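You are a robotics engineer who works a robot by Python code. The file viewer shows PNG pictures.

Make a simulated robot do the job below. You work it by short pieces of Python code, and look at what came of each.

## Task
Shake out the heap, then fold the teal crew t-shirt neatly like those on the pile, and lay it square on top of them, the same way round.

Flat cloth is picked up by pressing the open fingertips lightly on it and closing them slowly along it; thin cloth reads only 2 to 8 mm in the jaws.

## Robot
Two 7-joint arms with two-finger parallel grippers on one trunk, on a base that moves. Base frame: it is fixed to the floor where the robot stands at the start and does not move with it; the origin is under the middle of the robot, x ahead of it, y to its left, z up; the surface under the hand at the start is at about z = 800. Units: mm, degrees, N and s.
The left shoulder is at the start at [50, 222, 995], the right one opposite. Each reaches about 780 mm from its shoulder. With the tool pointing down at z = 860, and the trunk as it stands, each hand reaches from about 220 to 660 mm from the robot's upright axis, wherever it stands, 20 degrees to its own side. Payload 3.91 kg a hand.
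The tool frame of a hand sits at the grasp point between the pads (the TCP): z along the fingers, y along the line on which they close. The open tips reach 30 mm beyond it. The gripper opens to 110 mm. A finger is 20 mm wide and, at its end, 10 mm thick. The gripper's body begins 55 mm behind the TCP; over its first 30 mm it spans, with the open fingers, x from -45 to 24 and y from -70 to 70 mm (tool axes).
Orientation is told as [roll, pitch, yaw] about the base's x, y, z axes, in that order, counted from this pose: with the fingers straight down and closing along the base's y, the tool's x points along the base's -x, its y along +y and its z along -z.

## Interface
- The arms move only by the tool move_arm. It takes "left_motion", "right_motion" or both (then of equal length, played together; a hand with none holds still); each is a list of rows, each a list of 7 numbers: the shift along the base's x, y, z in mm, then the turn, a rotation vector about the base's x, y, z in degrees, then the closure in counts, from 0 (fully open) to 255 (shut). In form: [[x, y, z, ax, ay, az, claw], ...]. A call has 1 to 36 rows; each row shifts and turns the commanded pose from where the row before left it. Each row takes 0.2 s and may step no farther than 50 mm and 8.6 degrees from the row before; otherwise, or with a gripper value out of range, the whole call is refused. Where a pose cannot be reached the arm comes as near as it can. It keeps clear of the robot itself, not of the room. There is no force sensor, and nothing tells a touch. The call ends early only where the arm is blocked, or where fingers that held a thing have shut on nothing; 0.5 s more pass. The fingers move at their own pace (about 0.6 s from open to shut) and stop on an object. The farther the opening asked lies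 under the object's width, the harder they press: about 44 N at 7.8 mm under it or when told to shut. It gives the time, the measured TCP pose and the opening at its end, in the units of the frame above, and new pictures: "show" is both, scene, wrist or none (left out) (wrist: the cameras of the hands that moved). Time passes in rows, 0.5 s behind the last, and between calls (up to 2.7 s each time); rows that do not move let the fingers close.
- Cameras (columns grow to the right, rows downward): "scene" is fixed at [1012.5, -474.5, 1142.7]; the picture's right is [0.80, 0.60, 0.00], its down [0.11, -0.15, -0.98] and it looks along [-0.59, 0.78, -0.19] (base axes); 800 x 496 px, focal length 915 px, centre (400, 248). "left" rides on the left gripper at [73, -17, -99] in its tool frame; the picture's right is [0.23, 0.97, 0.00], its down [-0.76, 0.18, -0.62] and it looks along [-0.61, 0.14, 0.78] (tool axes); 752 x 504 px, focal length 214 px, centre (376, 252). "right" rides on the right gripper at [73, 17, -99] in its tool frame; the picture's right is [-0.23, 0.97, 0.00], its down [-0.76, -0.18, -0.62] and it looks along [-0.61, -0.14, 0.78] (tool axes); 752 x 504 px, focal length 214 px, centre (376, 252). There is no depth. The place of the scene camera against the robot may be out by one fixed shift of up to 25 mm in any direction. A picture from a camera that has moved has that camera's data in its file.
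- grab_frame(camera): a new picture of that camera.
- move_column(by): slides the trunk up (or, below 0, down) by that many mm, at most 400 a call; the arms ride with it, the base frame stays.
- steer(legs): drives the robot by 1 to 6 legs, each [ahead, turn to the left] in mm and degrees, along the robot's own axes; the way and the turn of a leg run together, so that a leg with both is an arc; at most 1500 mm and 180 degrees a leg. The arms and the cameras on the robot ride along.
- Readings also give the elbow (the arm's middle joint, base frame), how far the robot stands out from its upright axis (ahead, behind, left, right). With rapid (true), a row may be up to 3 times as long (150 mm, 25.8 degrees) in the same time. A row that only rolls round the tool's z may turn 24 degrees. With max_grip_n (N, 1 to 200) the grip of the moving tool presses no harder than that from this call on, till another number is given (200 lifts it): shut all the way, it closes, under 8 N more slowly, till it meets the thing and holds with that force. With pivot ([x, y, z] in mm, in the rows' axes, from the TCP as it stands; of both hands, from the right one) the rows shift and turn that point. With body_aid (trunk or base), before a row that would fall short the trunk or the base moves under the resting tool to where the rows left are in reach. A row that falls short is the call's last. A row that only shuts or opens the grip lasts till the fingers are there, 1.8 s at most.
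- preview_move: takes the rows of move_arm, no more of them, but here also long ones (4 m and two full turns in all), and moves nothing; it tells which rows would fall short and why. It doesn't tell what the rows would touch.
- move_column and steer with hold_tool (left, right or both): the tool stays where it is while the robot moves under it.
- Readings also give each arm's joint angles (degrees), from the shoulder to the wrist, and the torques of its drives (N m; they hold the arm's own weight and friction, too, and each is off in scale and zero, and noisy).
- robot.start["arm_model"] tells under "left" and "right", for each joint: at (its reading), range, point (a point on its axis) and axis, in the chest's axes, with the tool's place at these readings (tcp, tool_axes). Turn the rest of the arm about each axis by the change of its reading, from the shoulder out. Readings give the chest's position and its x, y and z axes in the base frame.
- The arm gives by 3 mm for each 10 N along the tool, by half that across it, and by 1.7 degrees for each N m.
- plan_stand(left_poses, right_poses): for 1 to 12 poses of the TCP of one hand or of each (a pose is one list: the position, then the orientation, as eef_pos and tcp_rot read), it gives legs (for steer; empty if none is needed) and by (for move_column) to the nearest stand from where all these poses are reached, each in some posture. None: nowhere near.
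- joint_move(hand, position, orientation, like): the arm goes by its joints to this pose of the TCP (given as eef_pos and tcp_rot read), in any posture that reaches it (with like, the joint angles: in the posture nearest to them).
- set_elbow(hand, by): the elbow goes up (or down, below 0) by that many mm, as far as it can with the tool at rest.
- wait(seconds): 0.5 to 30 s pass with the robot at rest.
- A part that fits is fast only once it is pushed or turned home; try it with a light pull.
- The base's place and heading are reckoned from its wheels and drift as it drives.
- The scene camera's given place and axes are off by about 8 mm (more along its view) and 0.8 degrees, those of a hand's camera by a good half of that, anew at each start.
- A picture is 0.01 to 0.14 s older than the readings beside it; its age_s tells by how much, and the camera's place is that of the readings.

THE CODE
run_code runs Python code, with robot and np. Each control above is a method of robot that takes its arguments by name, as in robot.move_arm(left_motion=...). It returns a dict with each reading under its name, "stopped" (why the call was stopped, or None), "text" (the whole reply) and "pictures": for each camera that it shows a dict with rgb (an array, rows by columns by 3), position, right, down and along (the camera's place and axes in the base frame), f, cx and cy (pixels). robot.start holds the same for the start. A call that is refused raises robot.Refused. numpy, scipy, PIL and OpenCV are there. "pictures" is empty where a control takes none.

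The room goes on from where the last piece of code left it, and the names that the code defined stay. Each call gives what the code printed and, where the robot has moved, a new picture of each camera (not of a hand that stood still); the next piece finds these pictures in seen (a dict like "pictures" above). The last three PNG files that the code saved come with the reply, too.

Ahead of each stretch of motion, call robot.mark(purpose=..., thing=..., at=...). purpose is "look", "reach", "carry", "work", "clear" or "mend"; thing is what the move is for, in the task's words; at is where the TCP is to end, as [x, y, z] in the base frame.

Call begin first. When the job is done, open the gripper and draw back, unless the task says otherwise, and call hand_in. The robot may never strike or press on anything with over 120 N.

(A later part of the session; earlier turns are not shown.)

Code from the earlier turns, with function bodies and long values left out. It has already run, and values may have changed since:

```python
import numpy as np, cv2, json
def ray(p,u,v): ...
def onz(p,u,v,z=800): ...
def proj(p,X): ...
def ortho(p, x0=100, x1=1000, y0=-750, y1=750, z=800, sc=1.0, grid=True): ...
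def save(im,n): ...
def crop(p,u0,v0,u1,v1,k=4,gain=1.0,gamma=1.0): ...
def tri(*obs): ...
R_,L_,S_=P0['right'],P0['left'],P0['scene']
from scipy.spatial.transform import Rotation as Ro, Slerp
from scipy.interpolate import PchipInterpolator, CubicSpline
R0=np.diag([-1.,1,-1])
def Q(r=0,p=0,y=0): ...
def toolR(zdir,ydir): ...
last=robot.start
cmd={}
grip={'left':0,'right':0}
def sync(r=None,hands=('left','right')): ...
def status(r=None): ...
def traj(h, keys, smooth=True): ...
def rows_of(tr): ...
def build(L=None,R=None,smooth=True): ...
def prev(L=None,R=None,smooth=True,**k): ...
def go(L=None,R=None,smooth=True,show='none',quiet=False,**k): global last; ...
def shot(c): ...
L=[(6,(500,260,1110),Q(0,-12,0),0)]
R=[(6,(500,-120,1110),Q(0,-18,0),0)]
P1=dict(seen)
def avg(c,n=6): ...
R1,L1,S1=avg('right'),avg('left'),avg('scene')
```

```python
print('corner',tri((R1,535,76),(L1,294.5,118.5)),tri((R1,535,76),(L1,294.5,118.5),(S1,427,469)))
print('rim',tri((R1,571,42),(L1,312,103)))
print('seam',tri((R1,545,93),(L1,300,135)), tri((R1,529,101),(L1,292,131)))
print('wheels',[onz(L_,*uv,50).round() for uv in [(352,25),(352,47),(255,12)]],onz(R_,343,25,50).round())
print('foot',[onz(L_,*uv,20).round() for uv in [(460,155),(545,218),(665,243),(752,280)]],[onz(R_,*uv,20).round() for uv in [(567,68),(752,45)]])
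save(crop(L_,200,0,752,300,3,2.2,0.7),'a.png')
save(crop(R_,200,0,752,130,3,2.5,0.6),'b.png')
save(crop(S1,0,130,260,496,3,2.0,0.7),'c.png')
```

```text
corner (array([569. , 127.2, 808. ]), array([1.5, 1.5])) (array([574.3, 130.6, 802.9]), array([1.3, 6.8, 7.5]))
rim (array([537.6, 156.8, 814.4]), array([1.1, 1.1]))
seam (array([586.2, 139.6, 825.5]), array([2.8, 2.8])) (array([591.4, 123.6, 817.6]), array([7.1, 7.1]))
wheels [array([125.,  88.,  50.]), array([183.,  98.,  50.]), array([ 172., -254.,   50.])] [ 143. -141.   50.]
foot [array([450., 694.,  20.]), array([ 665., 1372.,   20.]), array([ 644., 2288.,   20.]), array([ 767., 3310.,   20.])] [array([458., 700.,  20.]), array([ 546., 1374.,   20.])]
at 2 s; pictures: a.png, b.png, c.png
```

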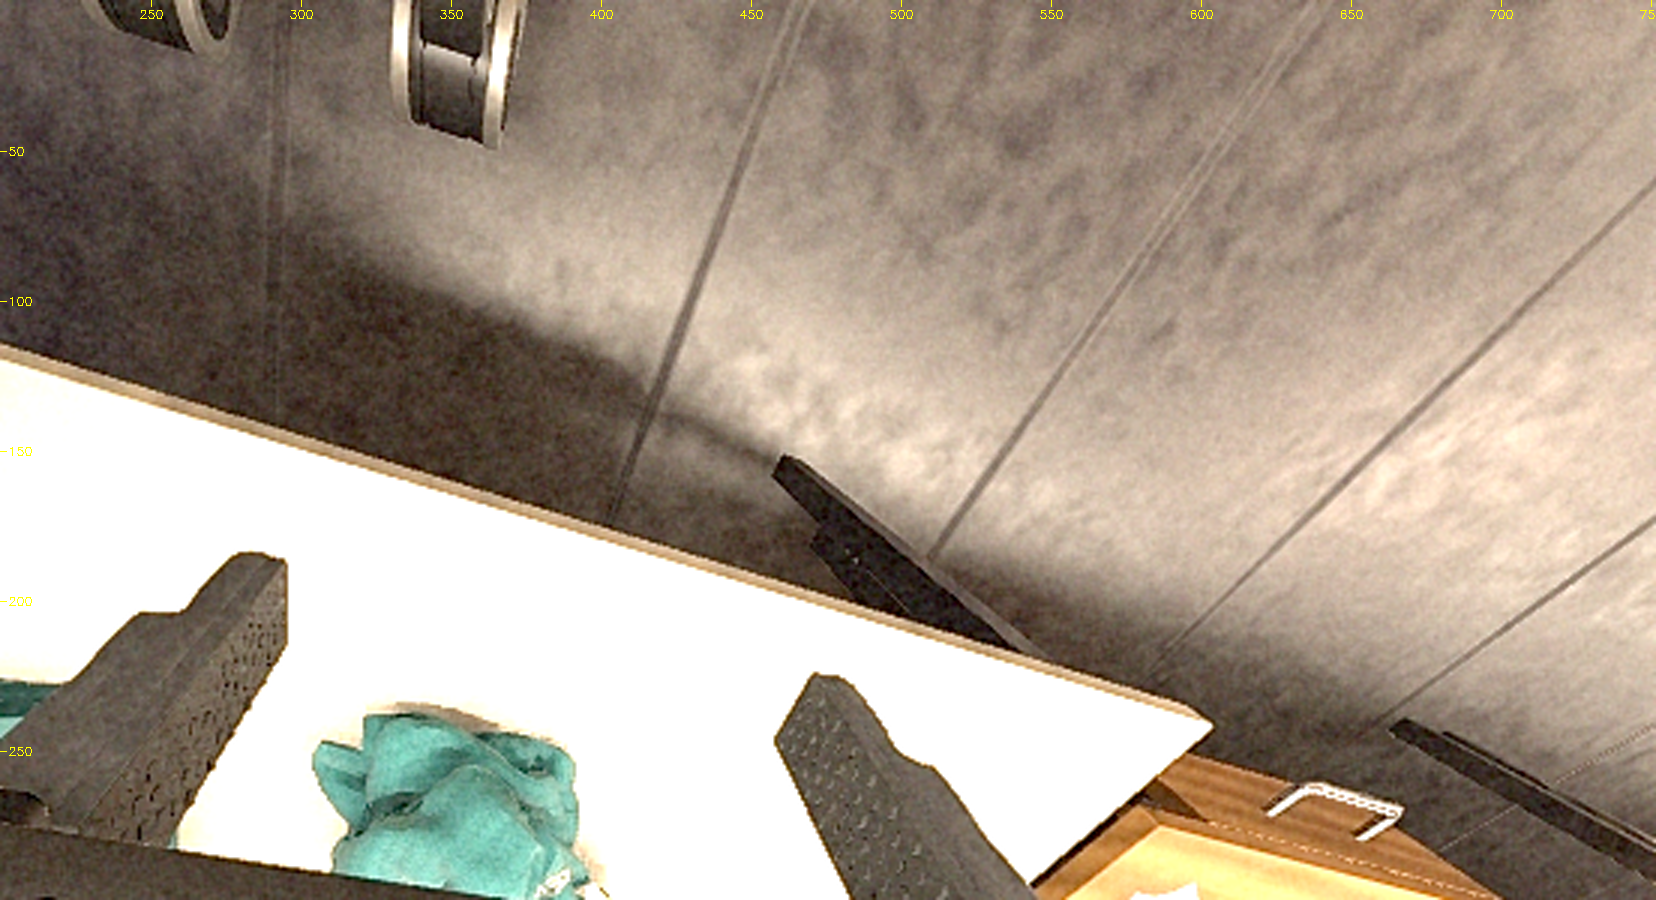

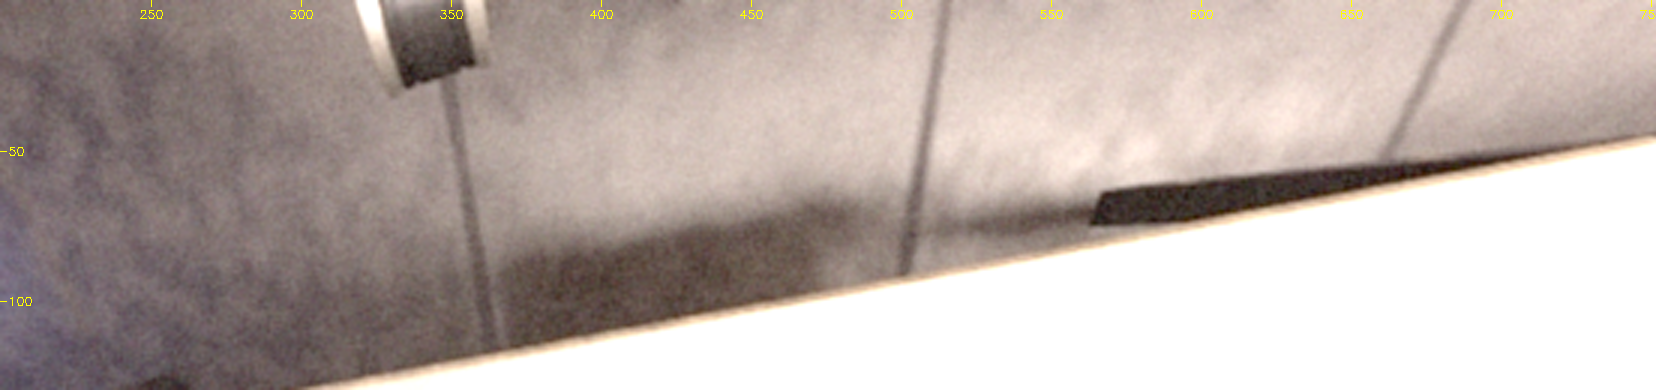

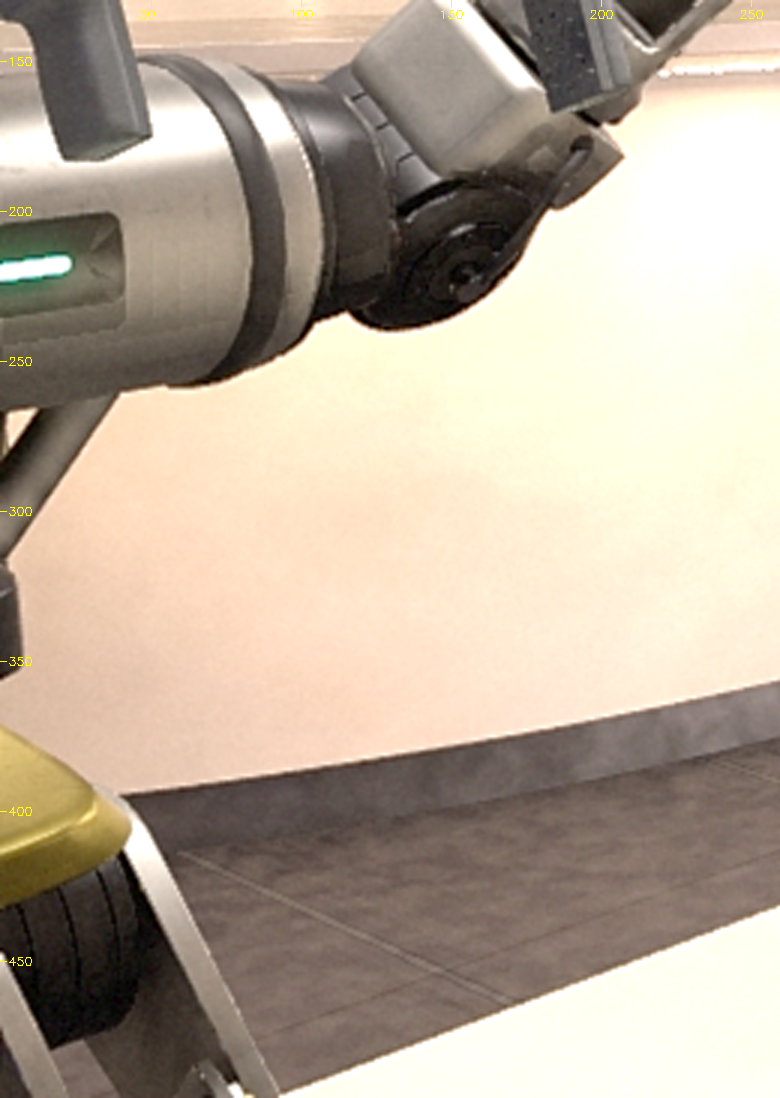

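```python
robot.mark(purpose='reach',thing='heap',at=[598,141,830])
last=robot.steer(legs=[[0,66.6],[404,0],[0,-70.4]])
sync();status()
```

```text
t 10.2 stopped None base [167.8, 369.9, -1.1] chest [172.0, 369.5, 995.1] out [530.0, 290.0, 440.0, 380.0]
  left [677.5, 620.3, 1110.0] [0.0, -12.1, -1.1] w 109.8 cmd [ 677.5  620.3 1110. ] q [-38.0, 146.3, 60.0, 66.9, 121.7, -98.0, 26.7] elb [395.0, 738.0, 1192.0]
  right [670.2, 239.6, 1110.1] [0.2, -17.8, -1.1] w 109.8 cmd [ 670.2  239.6 1110.1] q [136.9, 21.6, -107.2, 70.4, -62.7, 93.8, -134.3] elb [414.0, 51.0, 1198.0]
at 10 s; pictures: scene, right, left
```

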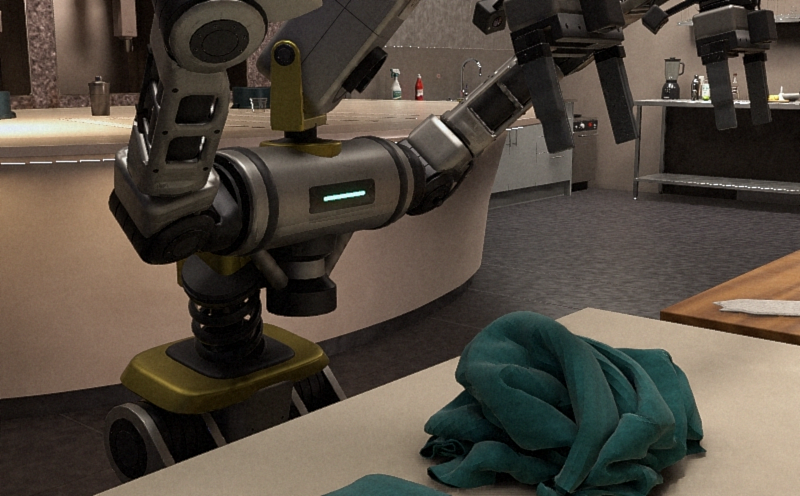

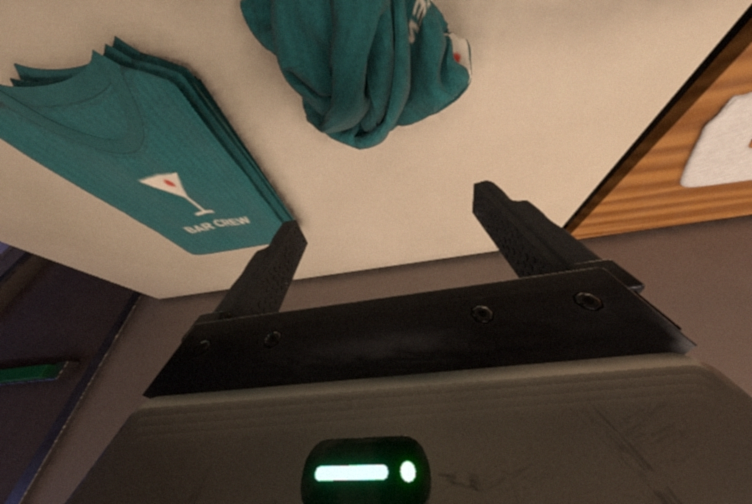

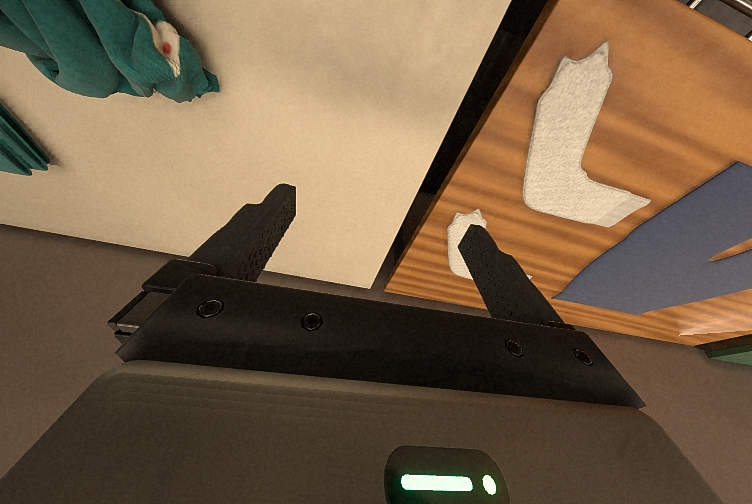

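```python
R2,L2,S2=avg('right'),avg('left'),avg('scene')
save(np.hstack([ortho(R1,480,980,-320,80,z=855,sc=1.8),ortho(R2,480,980,-320,80,z=855,sc=1.8)]),'a.png')
save(np.vstack([ortho(R2,500,1300,-400,1000,z=800,sc=0.8),ortho(L2,500,1300,-400,1000,z=800,sc=0.8)]),'b.png')
for h in('left','right'):
    p,r=cmd[h];M=r.as_matrix()@R0
    print(h,[proj(S2,p+M@np.array([0,sy*60,30])).round() for sy in(-1,1)])
save(crop(S2,480,0,800,180,4,2.0,0.7),'c.png')
```

```text
left [array([725., 130.]), array([760., 125.])]
right [array([563., 152.]), array([628., 143.])]
at 10 s; pictures: a.png, b.png, c.png
```

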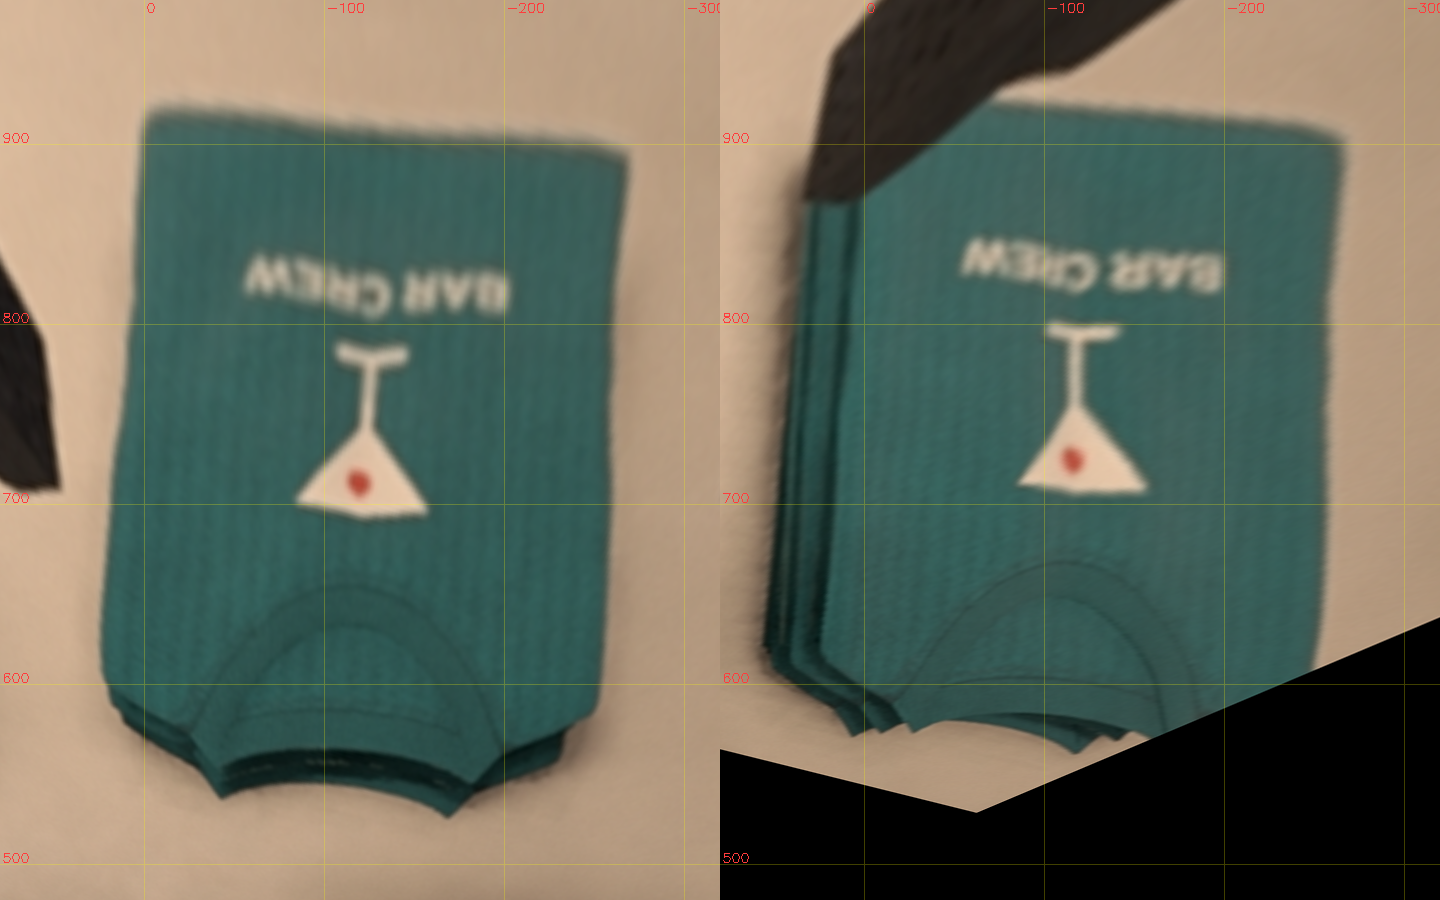

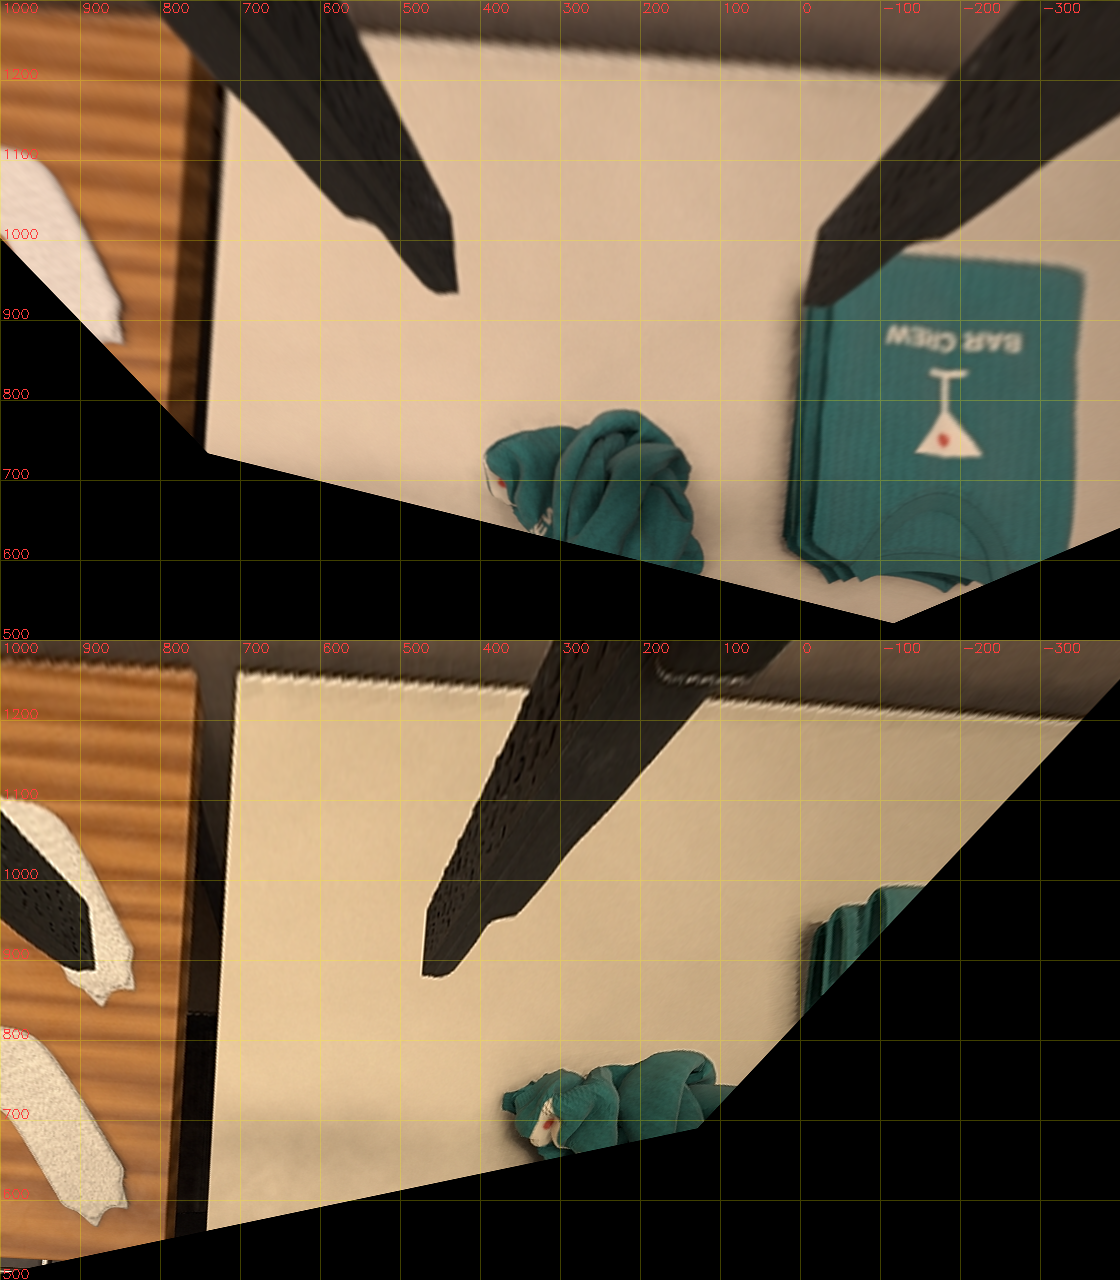

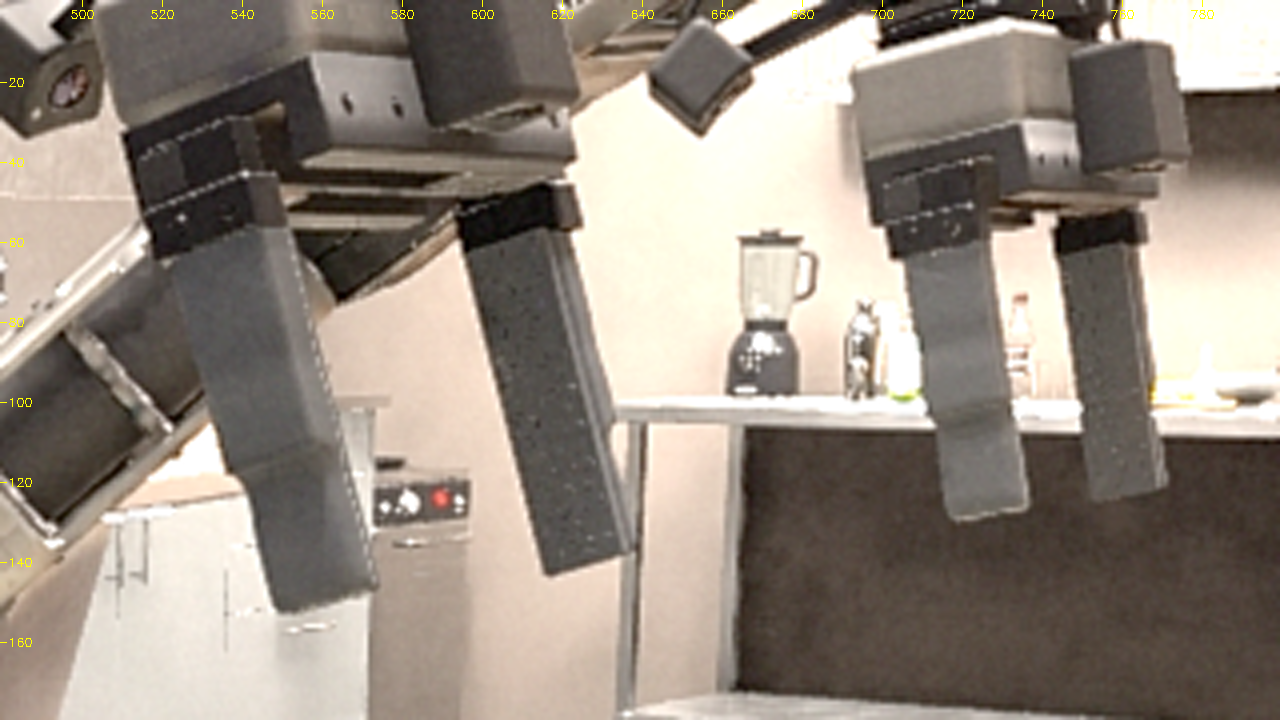

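```python
R=[(6,(635,175,1050),Q(0,-9,45),15),(6,(611,143,945),Q(0,0,88),30)]
prev(R=R)
robot.mark(purpose='reach',thing='corner of the heap',at=[611,143,830])
go(R=R)
R3=avg('right',3)
save(crop(R3,200,60,600,320,4,1.7,0.8),'a.png')
save(ortho(R3,500,740,60,300,z=815,sc=4),'b.png')
```

```text
right_motion 12 max step 21.3 7.8
right hand would fall short: row 7, 8, 9, 10, 11, 12 (row 7: joint 6, 7 at its end (1 is at the shoulder); short by 14.0 mm and 7.0 degrees; another posture of the arm reaches the last pose; with body_aid the robot looks for a place from which the rows are in reach)
t 12.3 stopped None base [167.8, 369.9, -1.1] chest [172.0, 369.4, 996.0] out [530.0, 290.0, 440.0, 460.0]
  left [677.5, 620.0, 1109.9] [0.0, -12.1, -1.2] w 109.8 cmd [ 677.5  620.3 1110. ] q [-38.0, 146.2, 60.0, 67.2, 121.7, -97.9, 26.8] elb [395.0, 739.0, 1192.0]
  right [634.2, 175.8, 1049.9] [-0.3, -9.3, 44.2] w 101.1 cmd [611. 143. 945.] q [105.8, 36.5, -65.8, 84.0, -80.5, 115.1, -172.4] elb [453.0, -21.0, 1072.0]
at 12 s; pictures: scene, right, a.png, b.png
```

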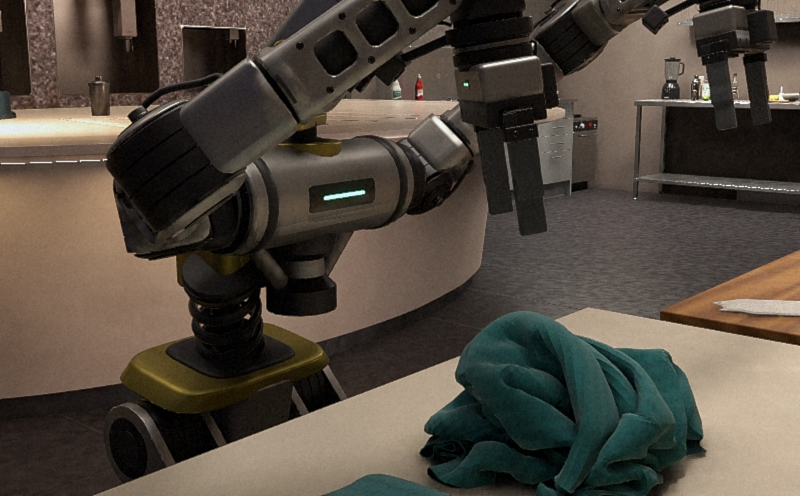

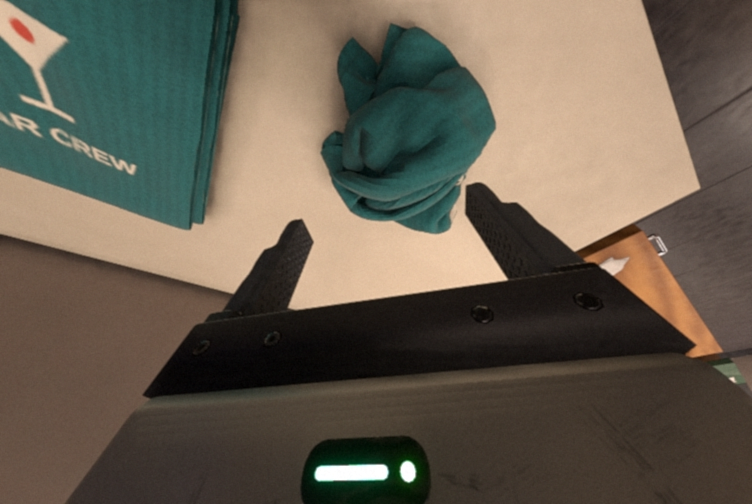

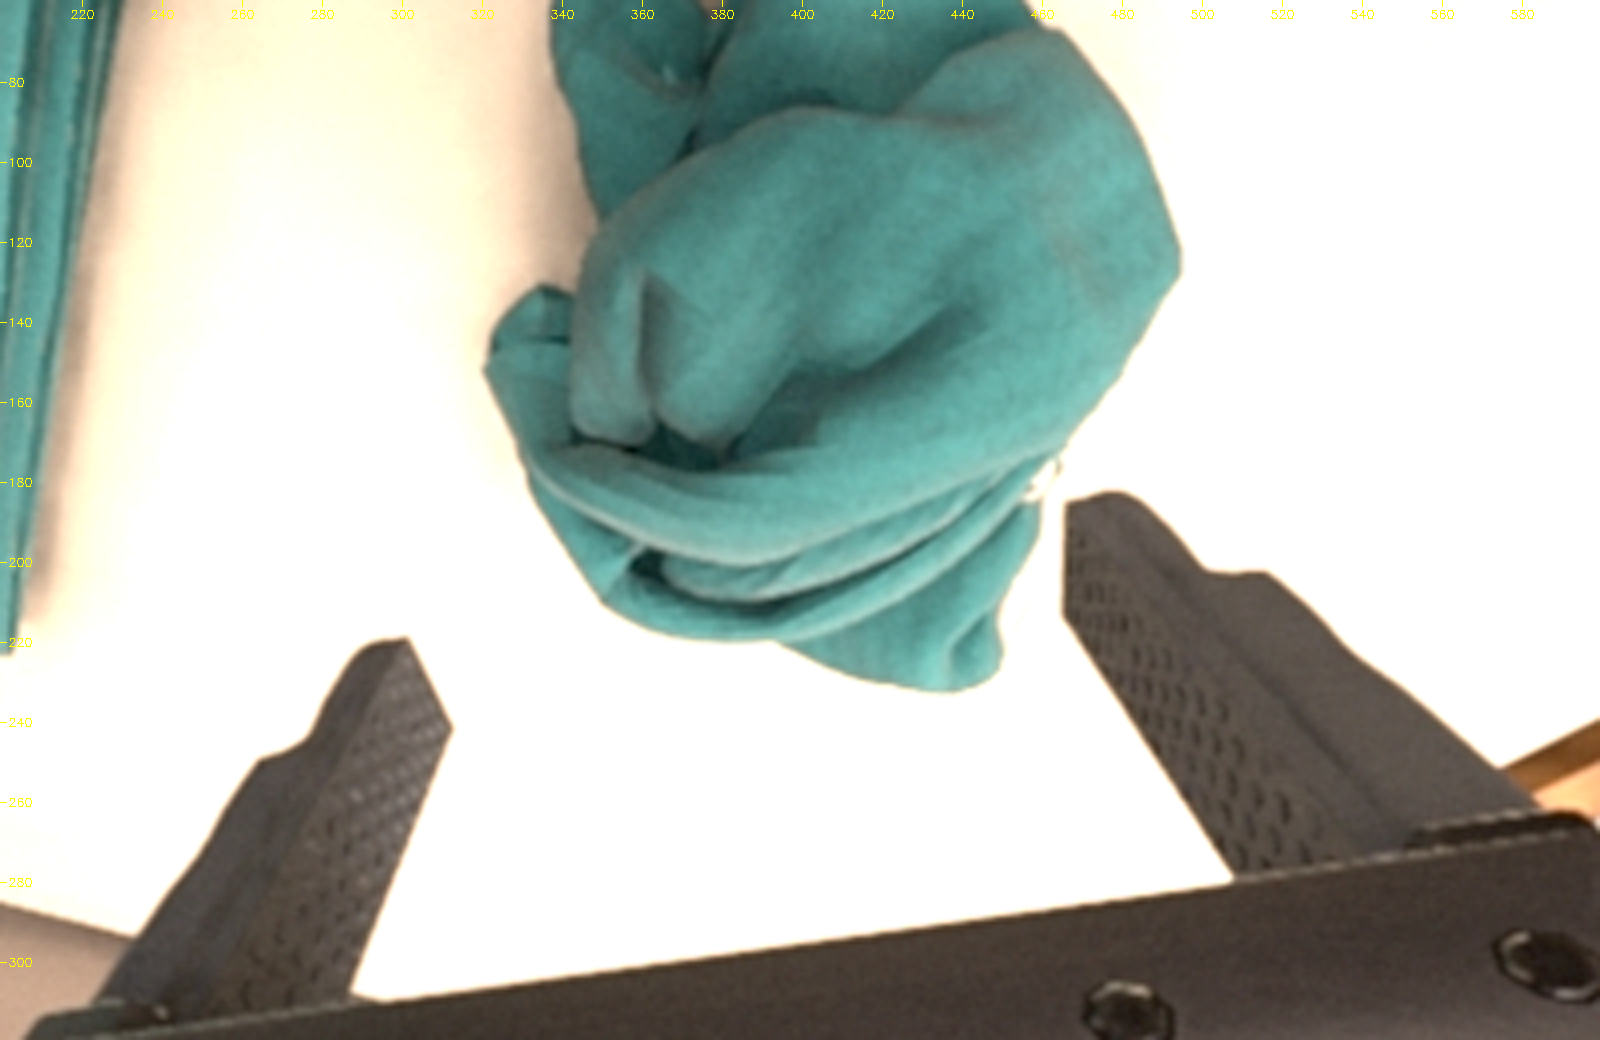

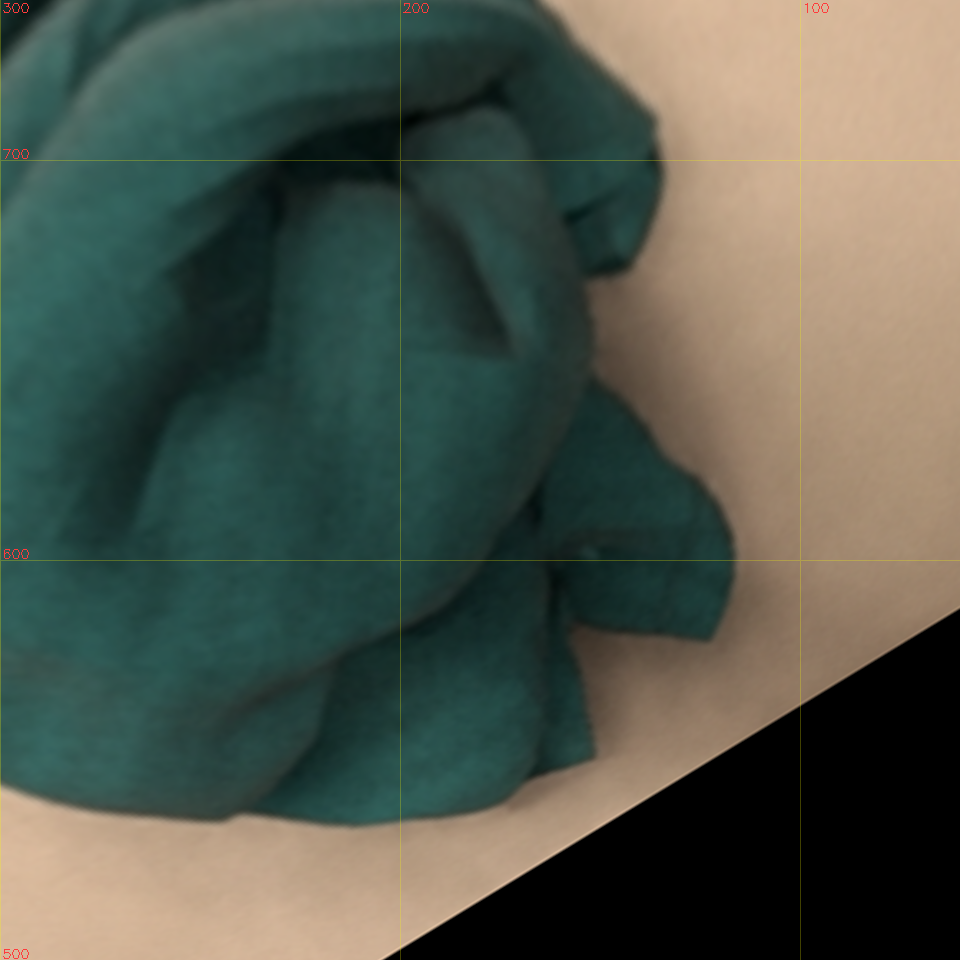

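```python
sync()
def ok(L=None,R=None,smooth=True,**k):
    kw,trs=build(L,R,smooth)
    lim=(150,25.8) if k.get('rapid') else (50,8.6)
    good=True
    for a,v in kw.items():
        v=np.array(v);ms,mr=np.linalg.norm(v[:,:3],axis=1).max(),np.linalg.norm(v[:,3:6],axis=1).max()
        if ms>lim[0] or mr>lim[1]: print(a,'step too long',ms.round(1),mr.round(1));good=False
    t=robot.preview_move(**kw)['text']
    if 'every row is in reach' not in t or 'short' in t: print(t);good=False
    return good
def do(L=None,R=None,smooth=True,**k):
    if not ok(L,R,smooth,rapid=k.get('rapid',False)): raise RuntimeError('not run')
    r=go(L,R,smooth,**k)
    for h,kk in(('left',L),('right',R)):
        if kk is not None and np.linalg.norm(np.array(r[h+'_eef_pos'])-cmd[h][0])>12: print('OFF',h,r['text'])
    return r
AM=robot.start['arm_model']
def fk(h,q):
    m=AM[h];Rm=np.eye(3);t=np.zeros(3);pts=[]
    for i in range(7):
        a=np.array(m['axis'][i]);p=np.array(m['point'][i]);pts.append(Rm@p+t)
        Ri=Ro.from_rotvec(a/np.linalg.norm(a)*np.radians(q[i]-m['at'][i])).as_matrix()
        t=Rm@(p-Ri@p)+t;Rm=Rm@Ri
    return Rm@np.array(m['tcp'])+t,Rm@np.array(m['tool_axes']).T,np.array(pts)
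C=np.array(last['chest axes']).T
p,M,_=fk('right',last['right_joint angles']);print(C@p+last['chest position'],last['right_eef_pos'])
Rg=Ro.from_euler('x',14,degrees=True)*Q(0,0,-80)
print(Rg.as_matrix()@R0)
R=[(8,(620,145,1010),Q(0,-4,-20),25),(8,(610,128,900),Rg,40)]
print(ok(R=R))
print(ok(R=R+[(3,(610,132,833),Rg,40)]))
```

```text
[ 634.03654049  175.91435138 1049.52102282] [634.2, 175.8, 1049.9]
[[-0.17364818  0.98480775  0.        ]
 [ 0.95555475  0.16849008  0.2419219 ]
 [ 0.23824656  0.0420093  -0.97029573]]
True
True
at 12 s; pictures: scene
```

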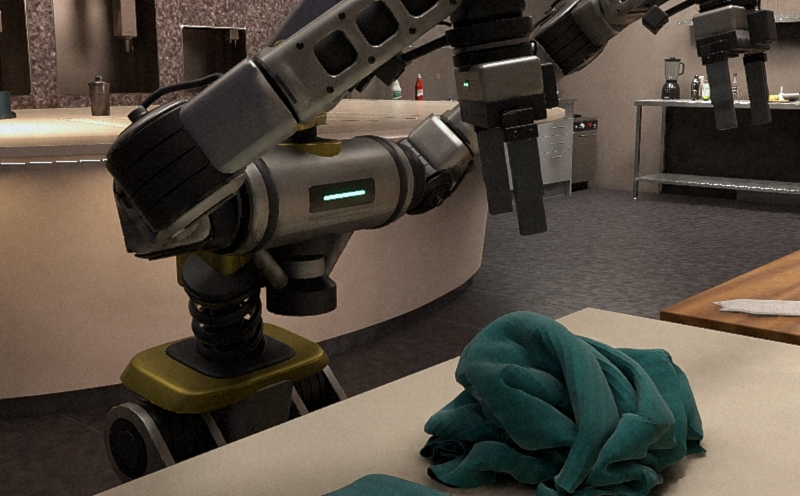

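```python
Rg=Q(0,14,-80)
robot.mark(purpose='reach',thing='corner of the heap',at=[608,133,832])
r=do(R=[(8,(620,140,1000),Q(0,0,-20),30),(8,(608,126,890),Rg,58),(4,(608,133,832),Rg,58)])
print(r['right_joint torques'])
```

```text
t 16.8 stopped None base [167.8, 369.9, -1.1] chest [171.8, 369.4, 994.6] out [530.0, 290.0, 440.0, 530.0]
  left [677.4, 620.0, 1110.1] [0.0, -12.1, -1.2] w 109.8 cmd [ 677.5  620.  1109.9] q [-38.0, 146.4, 60.0, 66.8, 121.8, -98.1, 26.7] elb [395.0, 738.0, 1191.0]
  right [608.0, 133.2, 832.3] [0.3, 14.1, -79.9] w 85.1 cmd [608. 133. 832.] q [105.8, 55.9, -106.6, 101.3, -70.1, 77.3, -59.2] elb [391.0, -93.1, 1039.0]
[13.03, -1.91, 5.04, -0.13, 0.09, -0.24, 0.06]
at 17 s; pictures: scene, right
```

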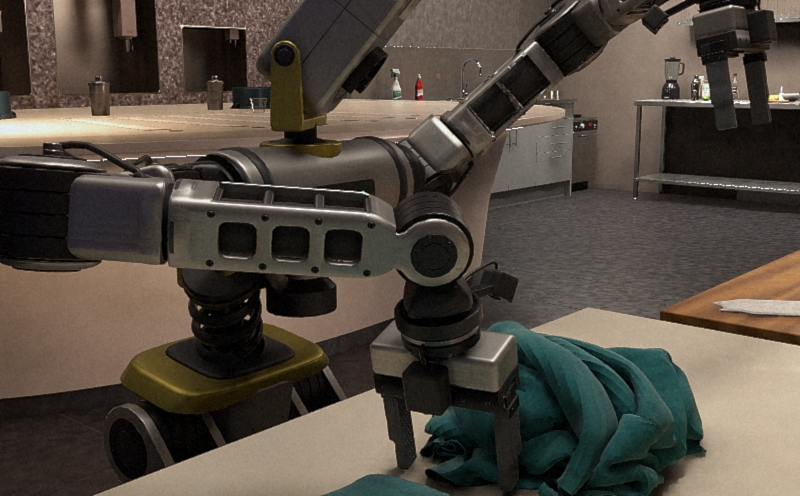

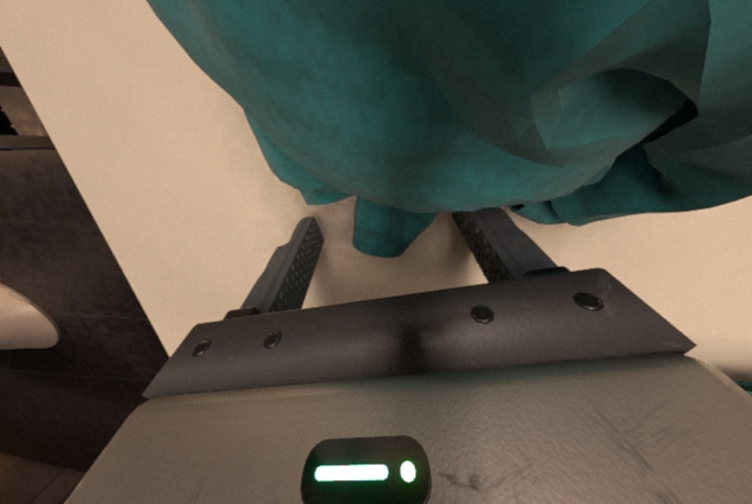

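```python
r=do(R=[(1,(608,134,829),Rg,80),(4,None,None,255),(1,None,None,255)])
print(r['right_joint torques'])
```

```text
t 19.7 stopped None base [167.8, 369.9, -1.1] chest [171.6, 369.5, 994.6] out [530.0, 290.0, 440.0, 530.0]
  left [677.2, 620.1, 1110.2] [0.0, -12.1, -1.2] w 109.8 cmd [ 677.5  620.  1109.9] q [-38.0, 146.4, 60.0, 66.8, 121.8, -98.1, 26.7] elb [395.0, 738.0, 1191.0]
  right [607.7, 134.4, 831.6] [0.3, 14.1, -80.0] w 6.8 cmd [608. 134. 829.] q [105.6, 55.8, -106.5, 101.4, -70.1, 77.2, -58.9] elb [391.0, -92.1, 1038.0]
[10.85, -1.56, 4.05, -0.35, -0.06, -0.16, -0.01]
at 20 s; pictures: scene, right
```

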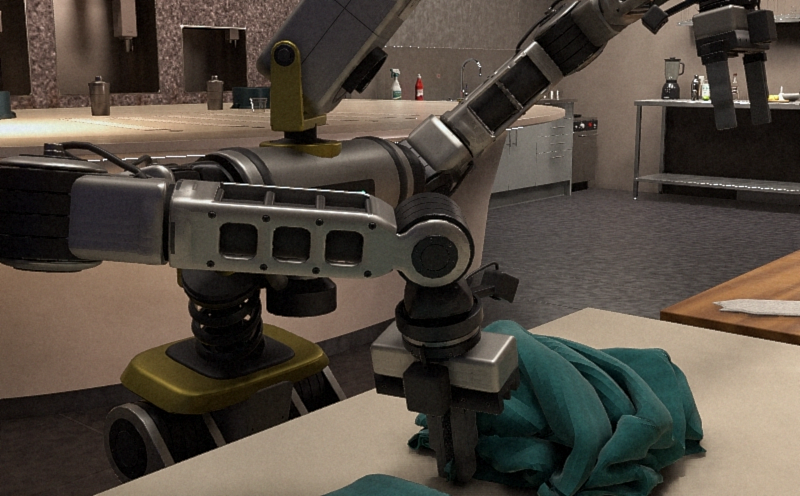

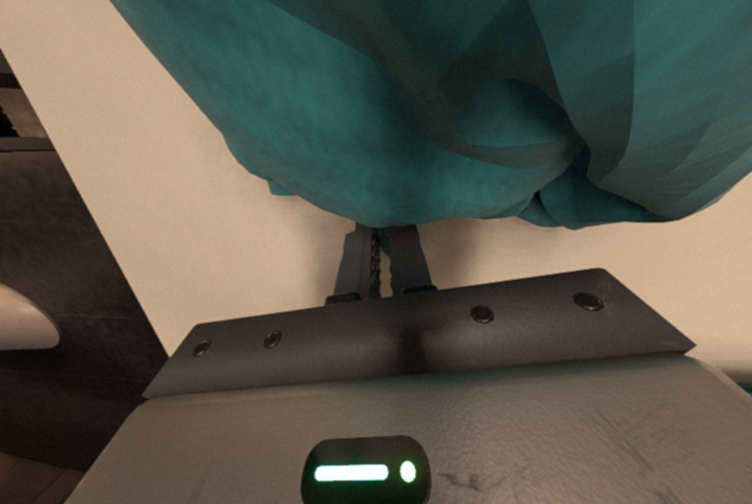

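```python
Rtop=Q(0,-60,10)
R=[(5,(612,175,950),Q(0,5,-65),255),(7,(630,270,1200),Q(0,-28,-30),255),(7,(640,310,1375),Rtop,255)]
L=[(8,(620,650,1090),Q(-40,-5,0),0),(11,(560,660,1020),Q(-90,0,0),0)]
print(ok(L,R))
```

```text
left hand would fall short: row 16, 17, 18, 19 (row 16: joint 1, 5 at its end (1 is at the shoulder); short by 4.0 mm and 4.0 degrees; another posture of the arm reaches the last pose; with body_aid the robot looks for a place from which the rows are in reach)
False
at 20 s; pictures: scene
```

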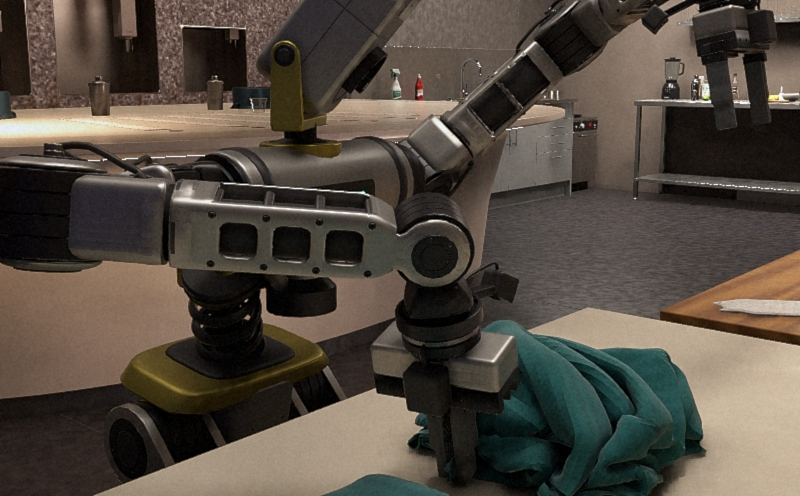

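```python
import itertools
from scipy.optimize import least_squares
qr=np.array([105,45,-80,90,100,-80,50.])
pr,Mr,_=fk('right',qr);print(pr.round(),Mr.round(2))
for s3,s5,s6,s7 in itertools.product([1,-1],repeat=4):
    p,M,_=fk('left',qr*[1,1,s3,1,s5,s6,s7])
    if np.linalg.norm(p*[1,-1,1]-pr)<10: print(s3,s5,s6,s7,p.round(),M.round(2).tolist())
LO=np.array(AM['left']['range'])[:,0];HI=np.array(AM['left']['range'])[:,1]
def ik(h,pos,rot,q0,chest=None,head=None,w=0.02):
    chest=np.array(last['chest position'] if chest is None else chest,float)
    C=np.array(last['chest axes']).T if head is None else Q(0,0,head).as_matrix()
    pt=C.T@(np.array(pos,float)-chest);Mt=C.T@rot.as_matrix()@R0
    q0=np.clip(np.array(q0,float),LO+1,HI-1)
    def f(q):
        p,M,_=fk(h,q);return np.r_[p-pt,4*Ro.from_matrix(M@Mt.T).as_rotvec(degrees=True),w*(q-q0)]
    s=least_squares(f,q0,bounds=(LO,HI));e=f(s.x)
    return s.x.round(),round(float(np.linalg.norm(e[:6])),1),(C@fk(h,s.x)[2][3]+chest).round()
```

```text
[ 528. -164.    1.] [[-0.93 -0.03  0.35]
 [ 0.1   0.93  0.36]
 [-0.34  0.37 -0.86]]
1 1 1 1 [528. 164.   1.] [[-0.93, 0.03, 0.35], [-0.1, 0.93, -0.36], [-0.34, -0.37, -0.86]]
1 1 1 -1 [528. 164.   1.] [[0.2, 0.91, 0.35], [0.93, -0.06, -0.36], [-0.31, 0.4, -0.86]]
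at 20 s; pictures: none, as the robot has not moved
```

```python
robot.mark(purpose='work',thing='heap (lift it to shake it out)',at=[640,310,1620])
do(R=R)
last=robot.move_column(by=240);sync();status()
```

```text
t 24.1 stopped None base [167.8, 369.9, -1.1] chest [172.0, 369.4, 994.7] out [530.0, 290.0, 440.0, 300.0]
  left [677.6, 620.0, 1109.9] [0.0, -12.1, -1.2] w 109.8 cmd [ 677.5  620.  1109.9] q [-38.0, 146.4, 60.0, 66.8, 121.8, -98.1, 26.7] elb [395.0, 738.0, 1191.0]
  right [640.4, 309.9, 1375.5] [0.3, -59.9, 9.8] w 6.1 cmd [ 640.  310. 1375.] q [152.0, 6.8, -91.3, 43.2, -79.7, 85.4, -149.3] elb [358.0, 128.0, 1258.0]
t 27.5 stopped None base [167.8, 369.9, -1.1] chest [172.0, 369.2, 1235.6] out [530.0, 290.0, 440.0, 300.0]
  left [677.9, 619.7, 1349.2] [0.0, -12.1, -1.2] w 109.8 cmd [ 677.9  619.7 1349.2] q [-38.0, 146.3, 59.7, 67.2, 121.9, -97.7, 26.7] elb [395.0, 737.9, 1432.0]
  right [640.3, 310.1, 1614.7] [0.4, -59.9, 9.6] w 6.1 cmd [ 640.3  310.1 1614.7] q [152.1, 7.1, -91.6, 44.0, -79.5, 85.2, -148.8] elb [357.0, 127.0, 1498.0]
at 28 s; pictures: scene, right, left
```

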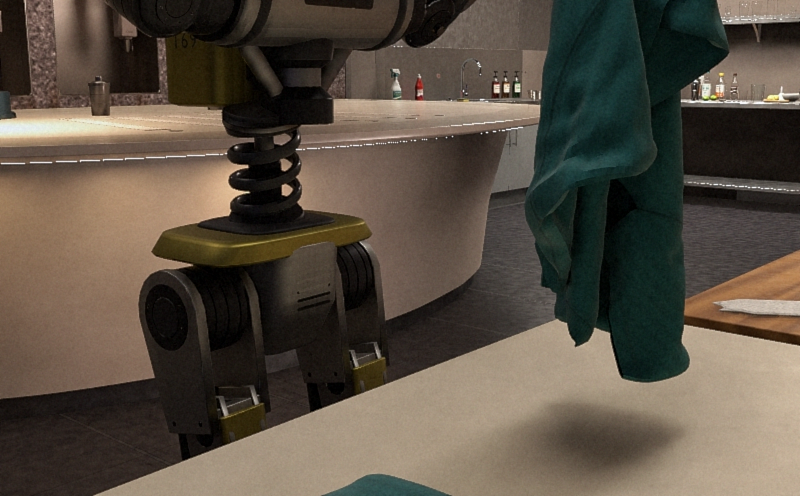

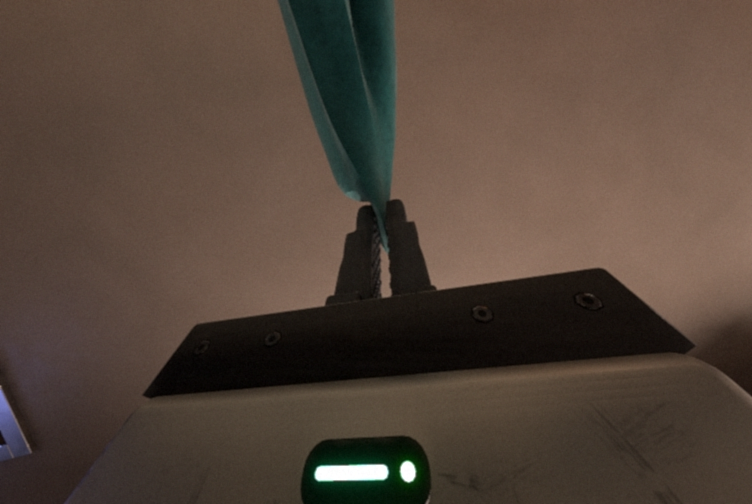

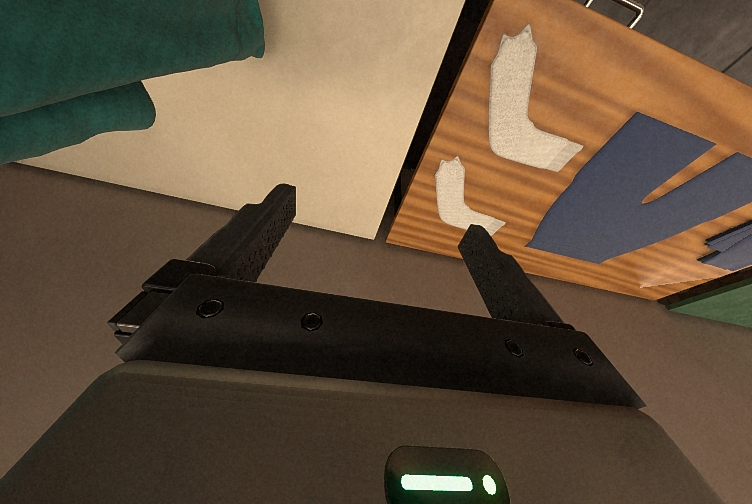

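```python
tp=np.array([570,670,1220]);tr=Q(-90,0,10)
for q0 in ([40,40,-30,100,60,-50,50],[60,60,-70,100,60,-60,0],[20,30,0,100,0,-60,50]):
    q,e,el=ik('left',tp,tr,q0);print(q,e,el)
q,e,el=ik('left',tp,tr,[60,60,-70,100,60,-60,0])
qa=np.array(last['left_joint angles']);C=np.array(last['chest axes']).T
for s in np.linspace(0,1,9):
    p,M,pts=fk('left',qa+(q-qa)*s);print((C@p+last['chest position']).round(),(C@pts[3]+last['chest position']).round())
print(tr.as_matrix()@R0)
```

```text
[ 21.  40.  25.  99. 126. -95.  44.] 0.0 [ 329.  784. 1034.]
[ 15.  52.  18.  99. 138. -85.  35.] 0.0 [ 294.  827. 1067.]
[  31.   25.   34.   99.  114. -109.   52.] 0.0 [ 379.  725. 1018.]
[ 678.  619. 1349.] [ 395.  738. 1432.]
[ 654.  691. 1353.] [ 355.  789. 1418.]
[ 627.  746. 1342.] [ 315.  831. 1388.]
[ 602.  783. 1317.] [ 282.  862. 1345.]
[ 583.  798. 1285.] [ 259.  882. 1291.]
[ 572.  792. 1253.] [ 248.  888. 1232.]
[ 569.  766. 1228.] [ 251.  881. 1171.]
[ 570.  723. 1217.] [ 268.  860. 1115.]
[ 569.  670. 1222.] [ 295.  827. 1068.]
[[-9.84807753e-01 -2.77555756e-17  1.73648178e-01]
 [-1.73648178e-01  1.66533454e-16 -9.84807753e-01]
 [ 0.00000000e+00 -1.00000000e+00 -1.66533454e-16]]
at 28 s; pictures: none, as the robot has not moved
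```

```python
robot.mark(purpose='reach',thing='hanging t-shirt',at=tp.tolist())
last=robot.joint_move(hand='left',position=tp.tolist(),orientation=[-90,0,10],like=[22,44,18,99,122,-90,42]);sync(hands=['left']);status()
L4,S4=avg('left'),avg('scene')
def upright(p,k=3,gain=2.0,gamma=0.7,fov=(50,62),look=None,f=500):
    # re-project a hand picture as an upright view along a horizontal direction
    o=np.array(p['position']);d=np.array(look,float)-o;d/=np.linalg.norm(d)
    r=np.cross(d,[0,0,1]);r/=np.linalg.norm(r);dn=np.cross(d,r)
    W=int(2*f*np.tan(np.radians(fov[0]/2)));H=int(2*f*np.tan(np.radians(fov[1]/2)))
    U,V=np.meshgrid(np.arange(W)-W/2,np.arange(H)-H/2)
    P=o+1000*(d+U[...,None]/f*r+V[...,None]/f*dn)
    uv=proj(p,P).astype(np.float32)
    im=cv2.remap(np.ascontiguousarray(p['rgb']),uv[...,0],uv[...,1],cv2.INTER_CUBIC)
    im=(np.clip(im/255*gain,0,1)**gamma*255).astype(np.uint8)
    q=dict(position=o,along=d,right=r,down=dn,f=f,cx=W/2,cy=H/2,rgb=im)
    return q
def ticks(im,st=50):
    im=im.copy()
    for u in range(st,im.shape[1],st): cv2.line(im,(u,0),(u,6),(255,255,0),1); cv2.putText(im,str(u),(u-12,18),0,0.35,(255,255,0),1)
    for v in range(st,im.shape[0],st): cv2.line(im,(0,v),(6,v),(255,255,0),1); cv2.putText(im,str(v),(8,v+4),0,0.35,(255,255,0),1)
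    return im
U4=upright(L4,look=[655,310,1230],fov=(50,90),f=700)
save(ticks(U4['rgb']),'a.png');save(crop(S4,500,0,760,400,3,2.2,0.7),'b.png')
```

```text
t 32.0 stopped None base [167.8, 369.9, -1.1] chest [172.1, 369.4, 1235.5] out [500.0, 290.0, 560.0, 300.0]
  left [570.3, 669.7, 1219.6] [-90.1, 0.1, 9.8] w 109.8 cmd [ 570.3  669.7 1219.6] q [-12.3, 111.4, -10.0, 99.2, 26.0, 75.2, 154.4] elb [273.0, 868.0, 1334.0]
  right [640.3, 310.4, 1615.3] [0.4, -59.9, 9.7] w 6.1 cmd [ 640.3  310.1 1614.7] q [152.1, 6.9, -91.6, 43.6, -79.4, 85.3, -149.0] elb [357.0, 128.0, 1498.0]
at 32 s; pictures: scene, left, a.png, b.png
```

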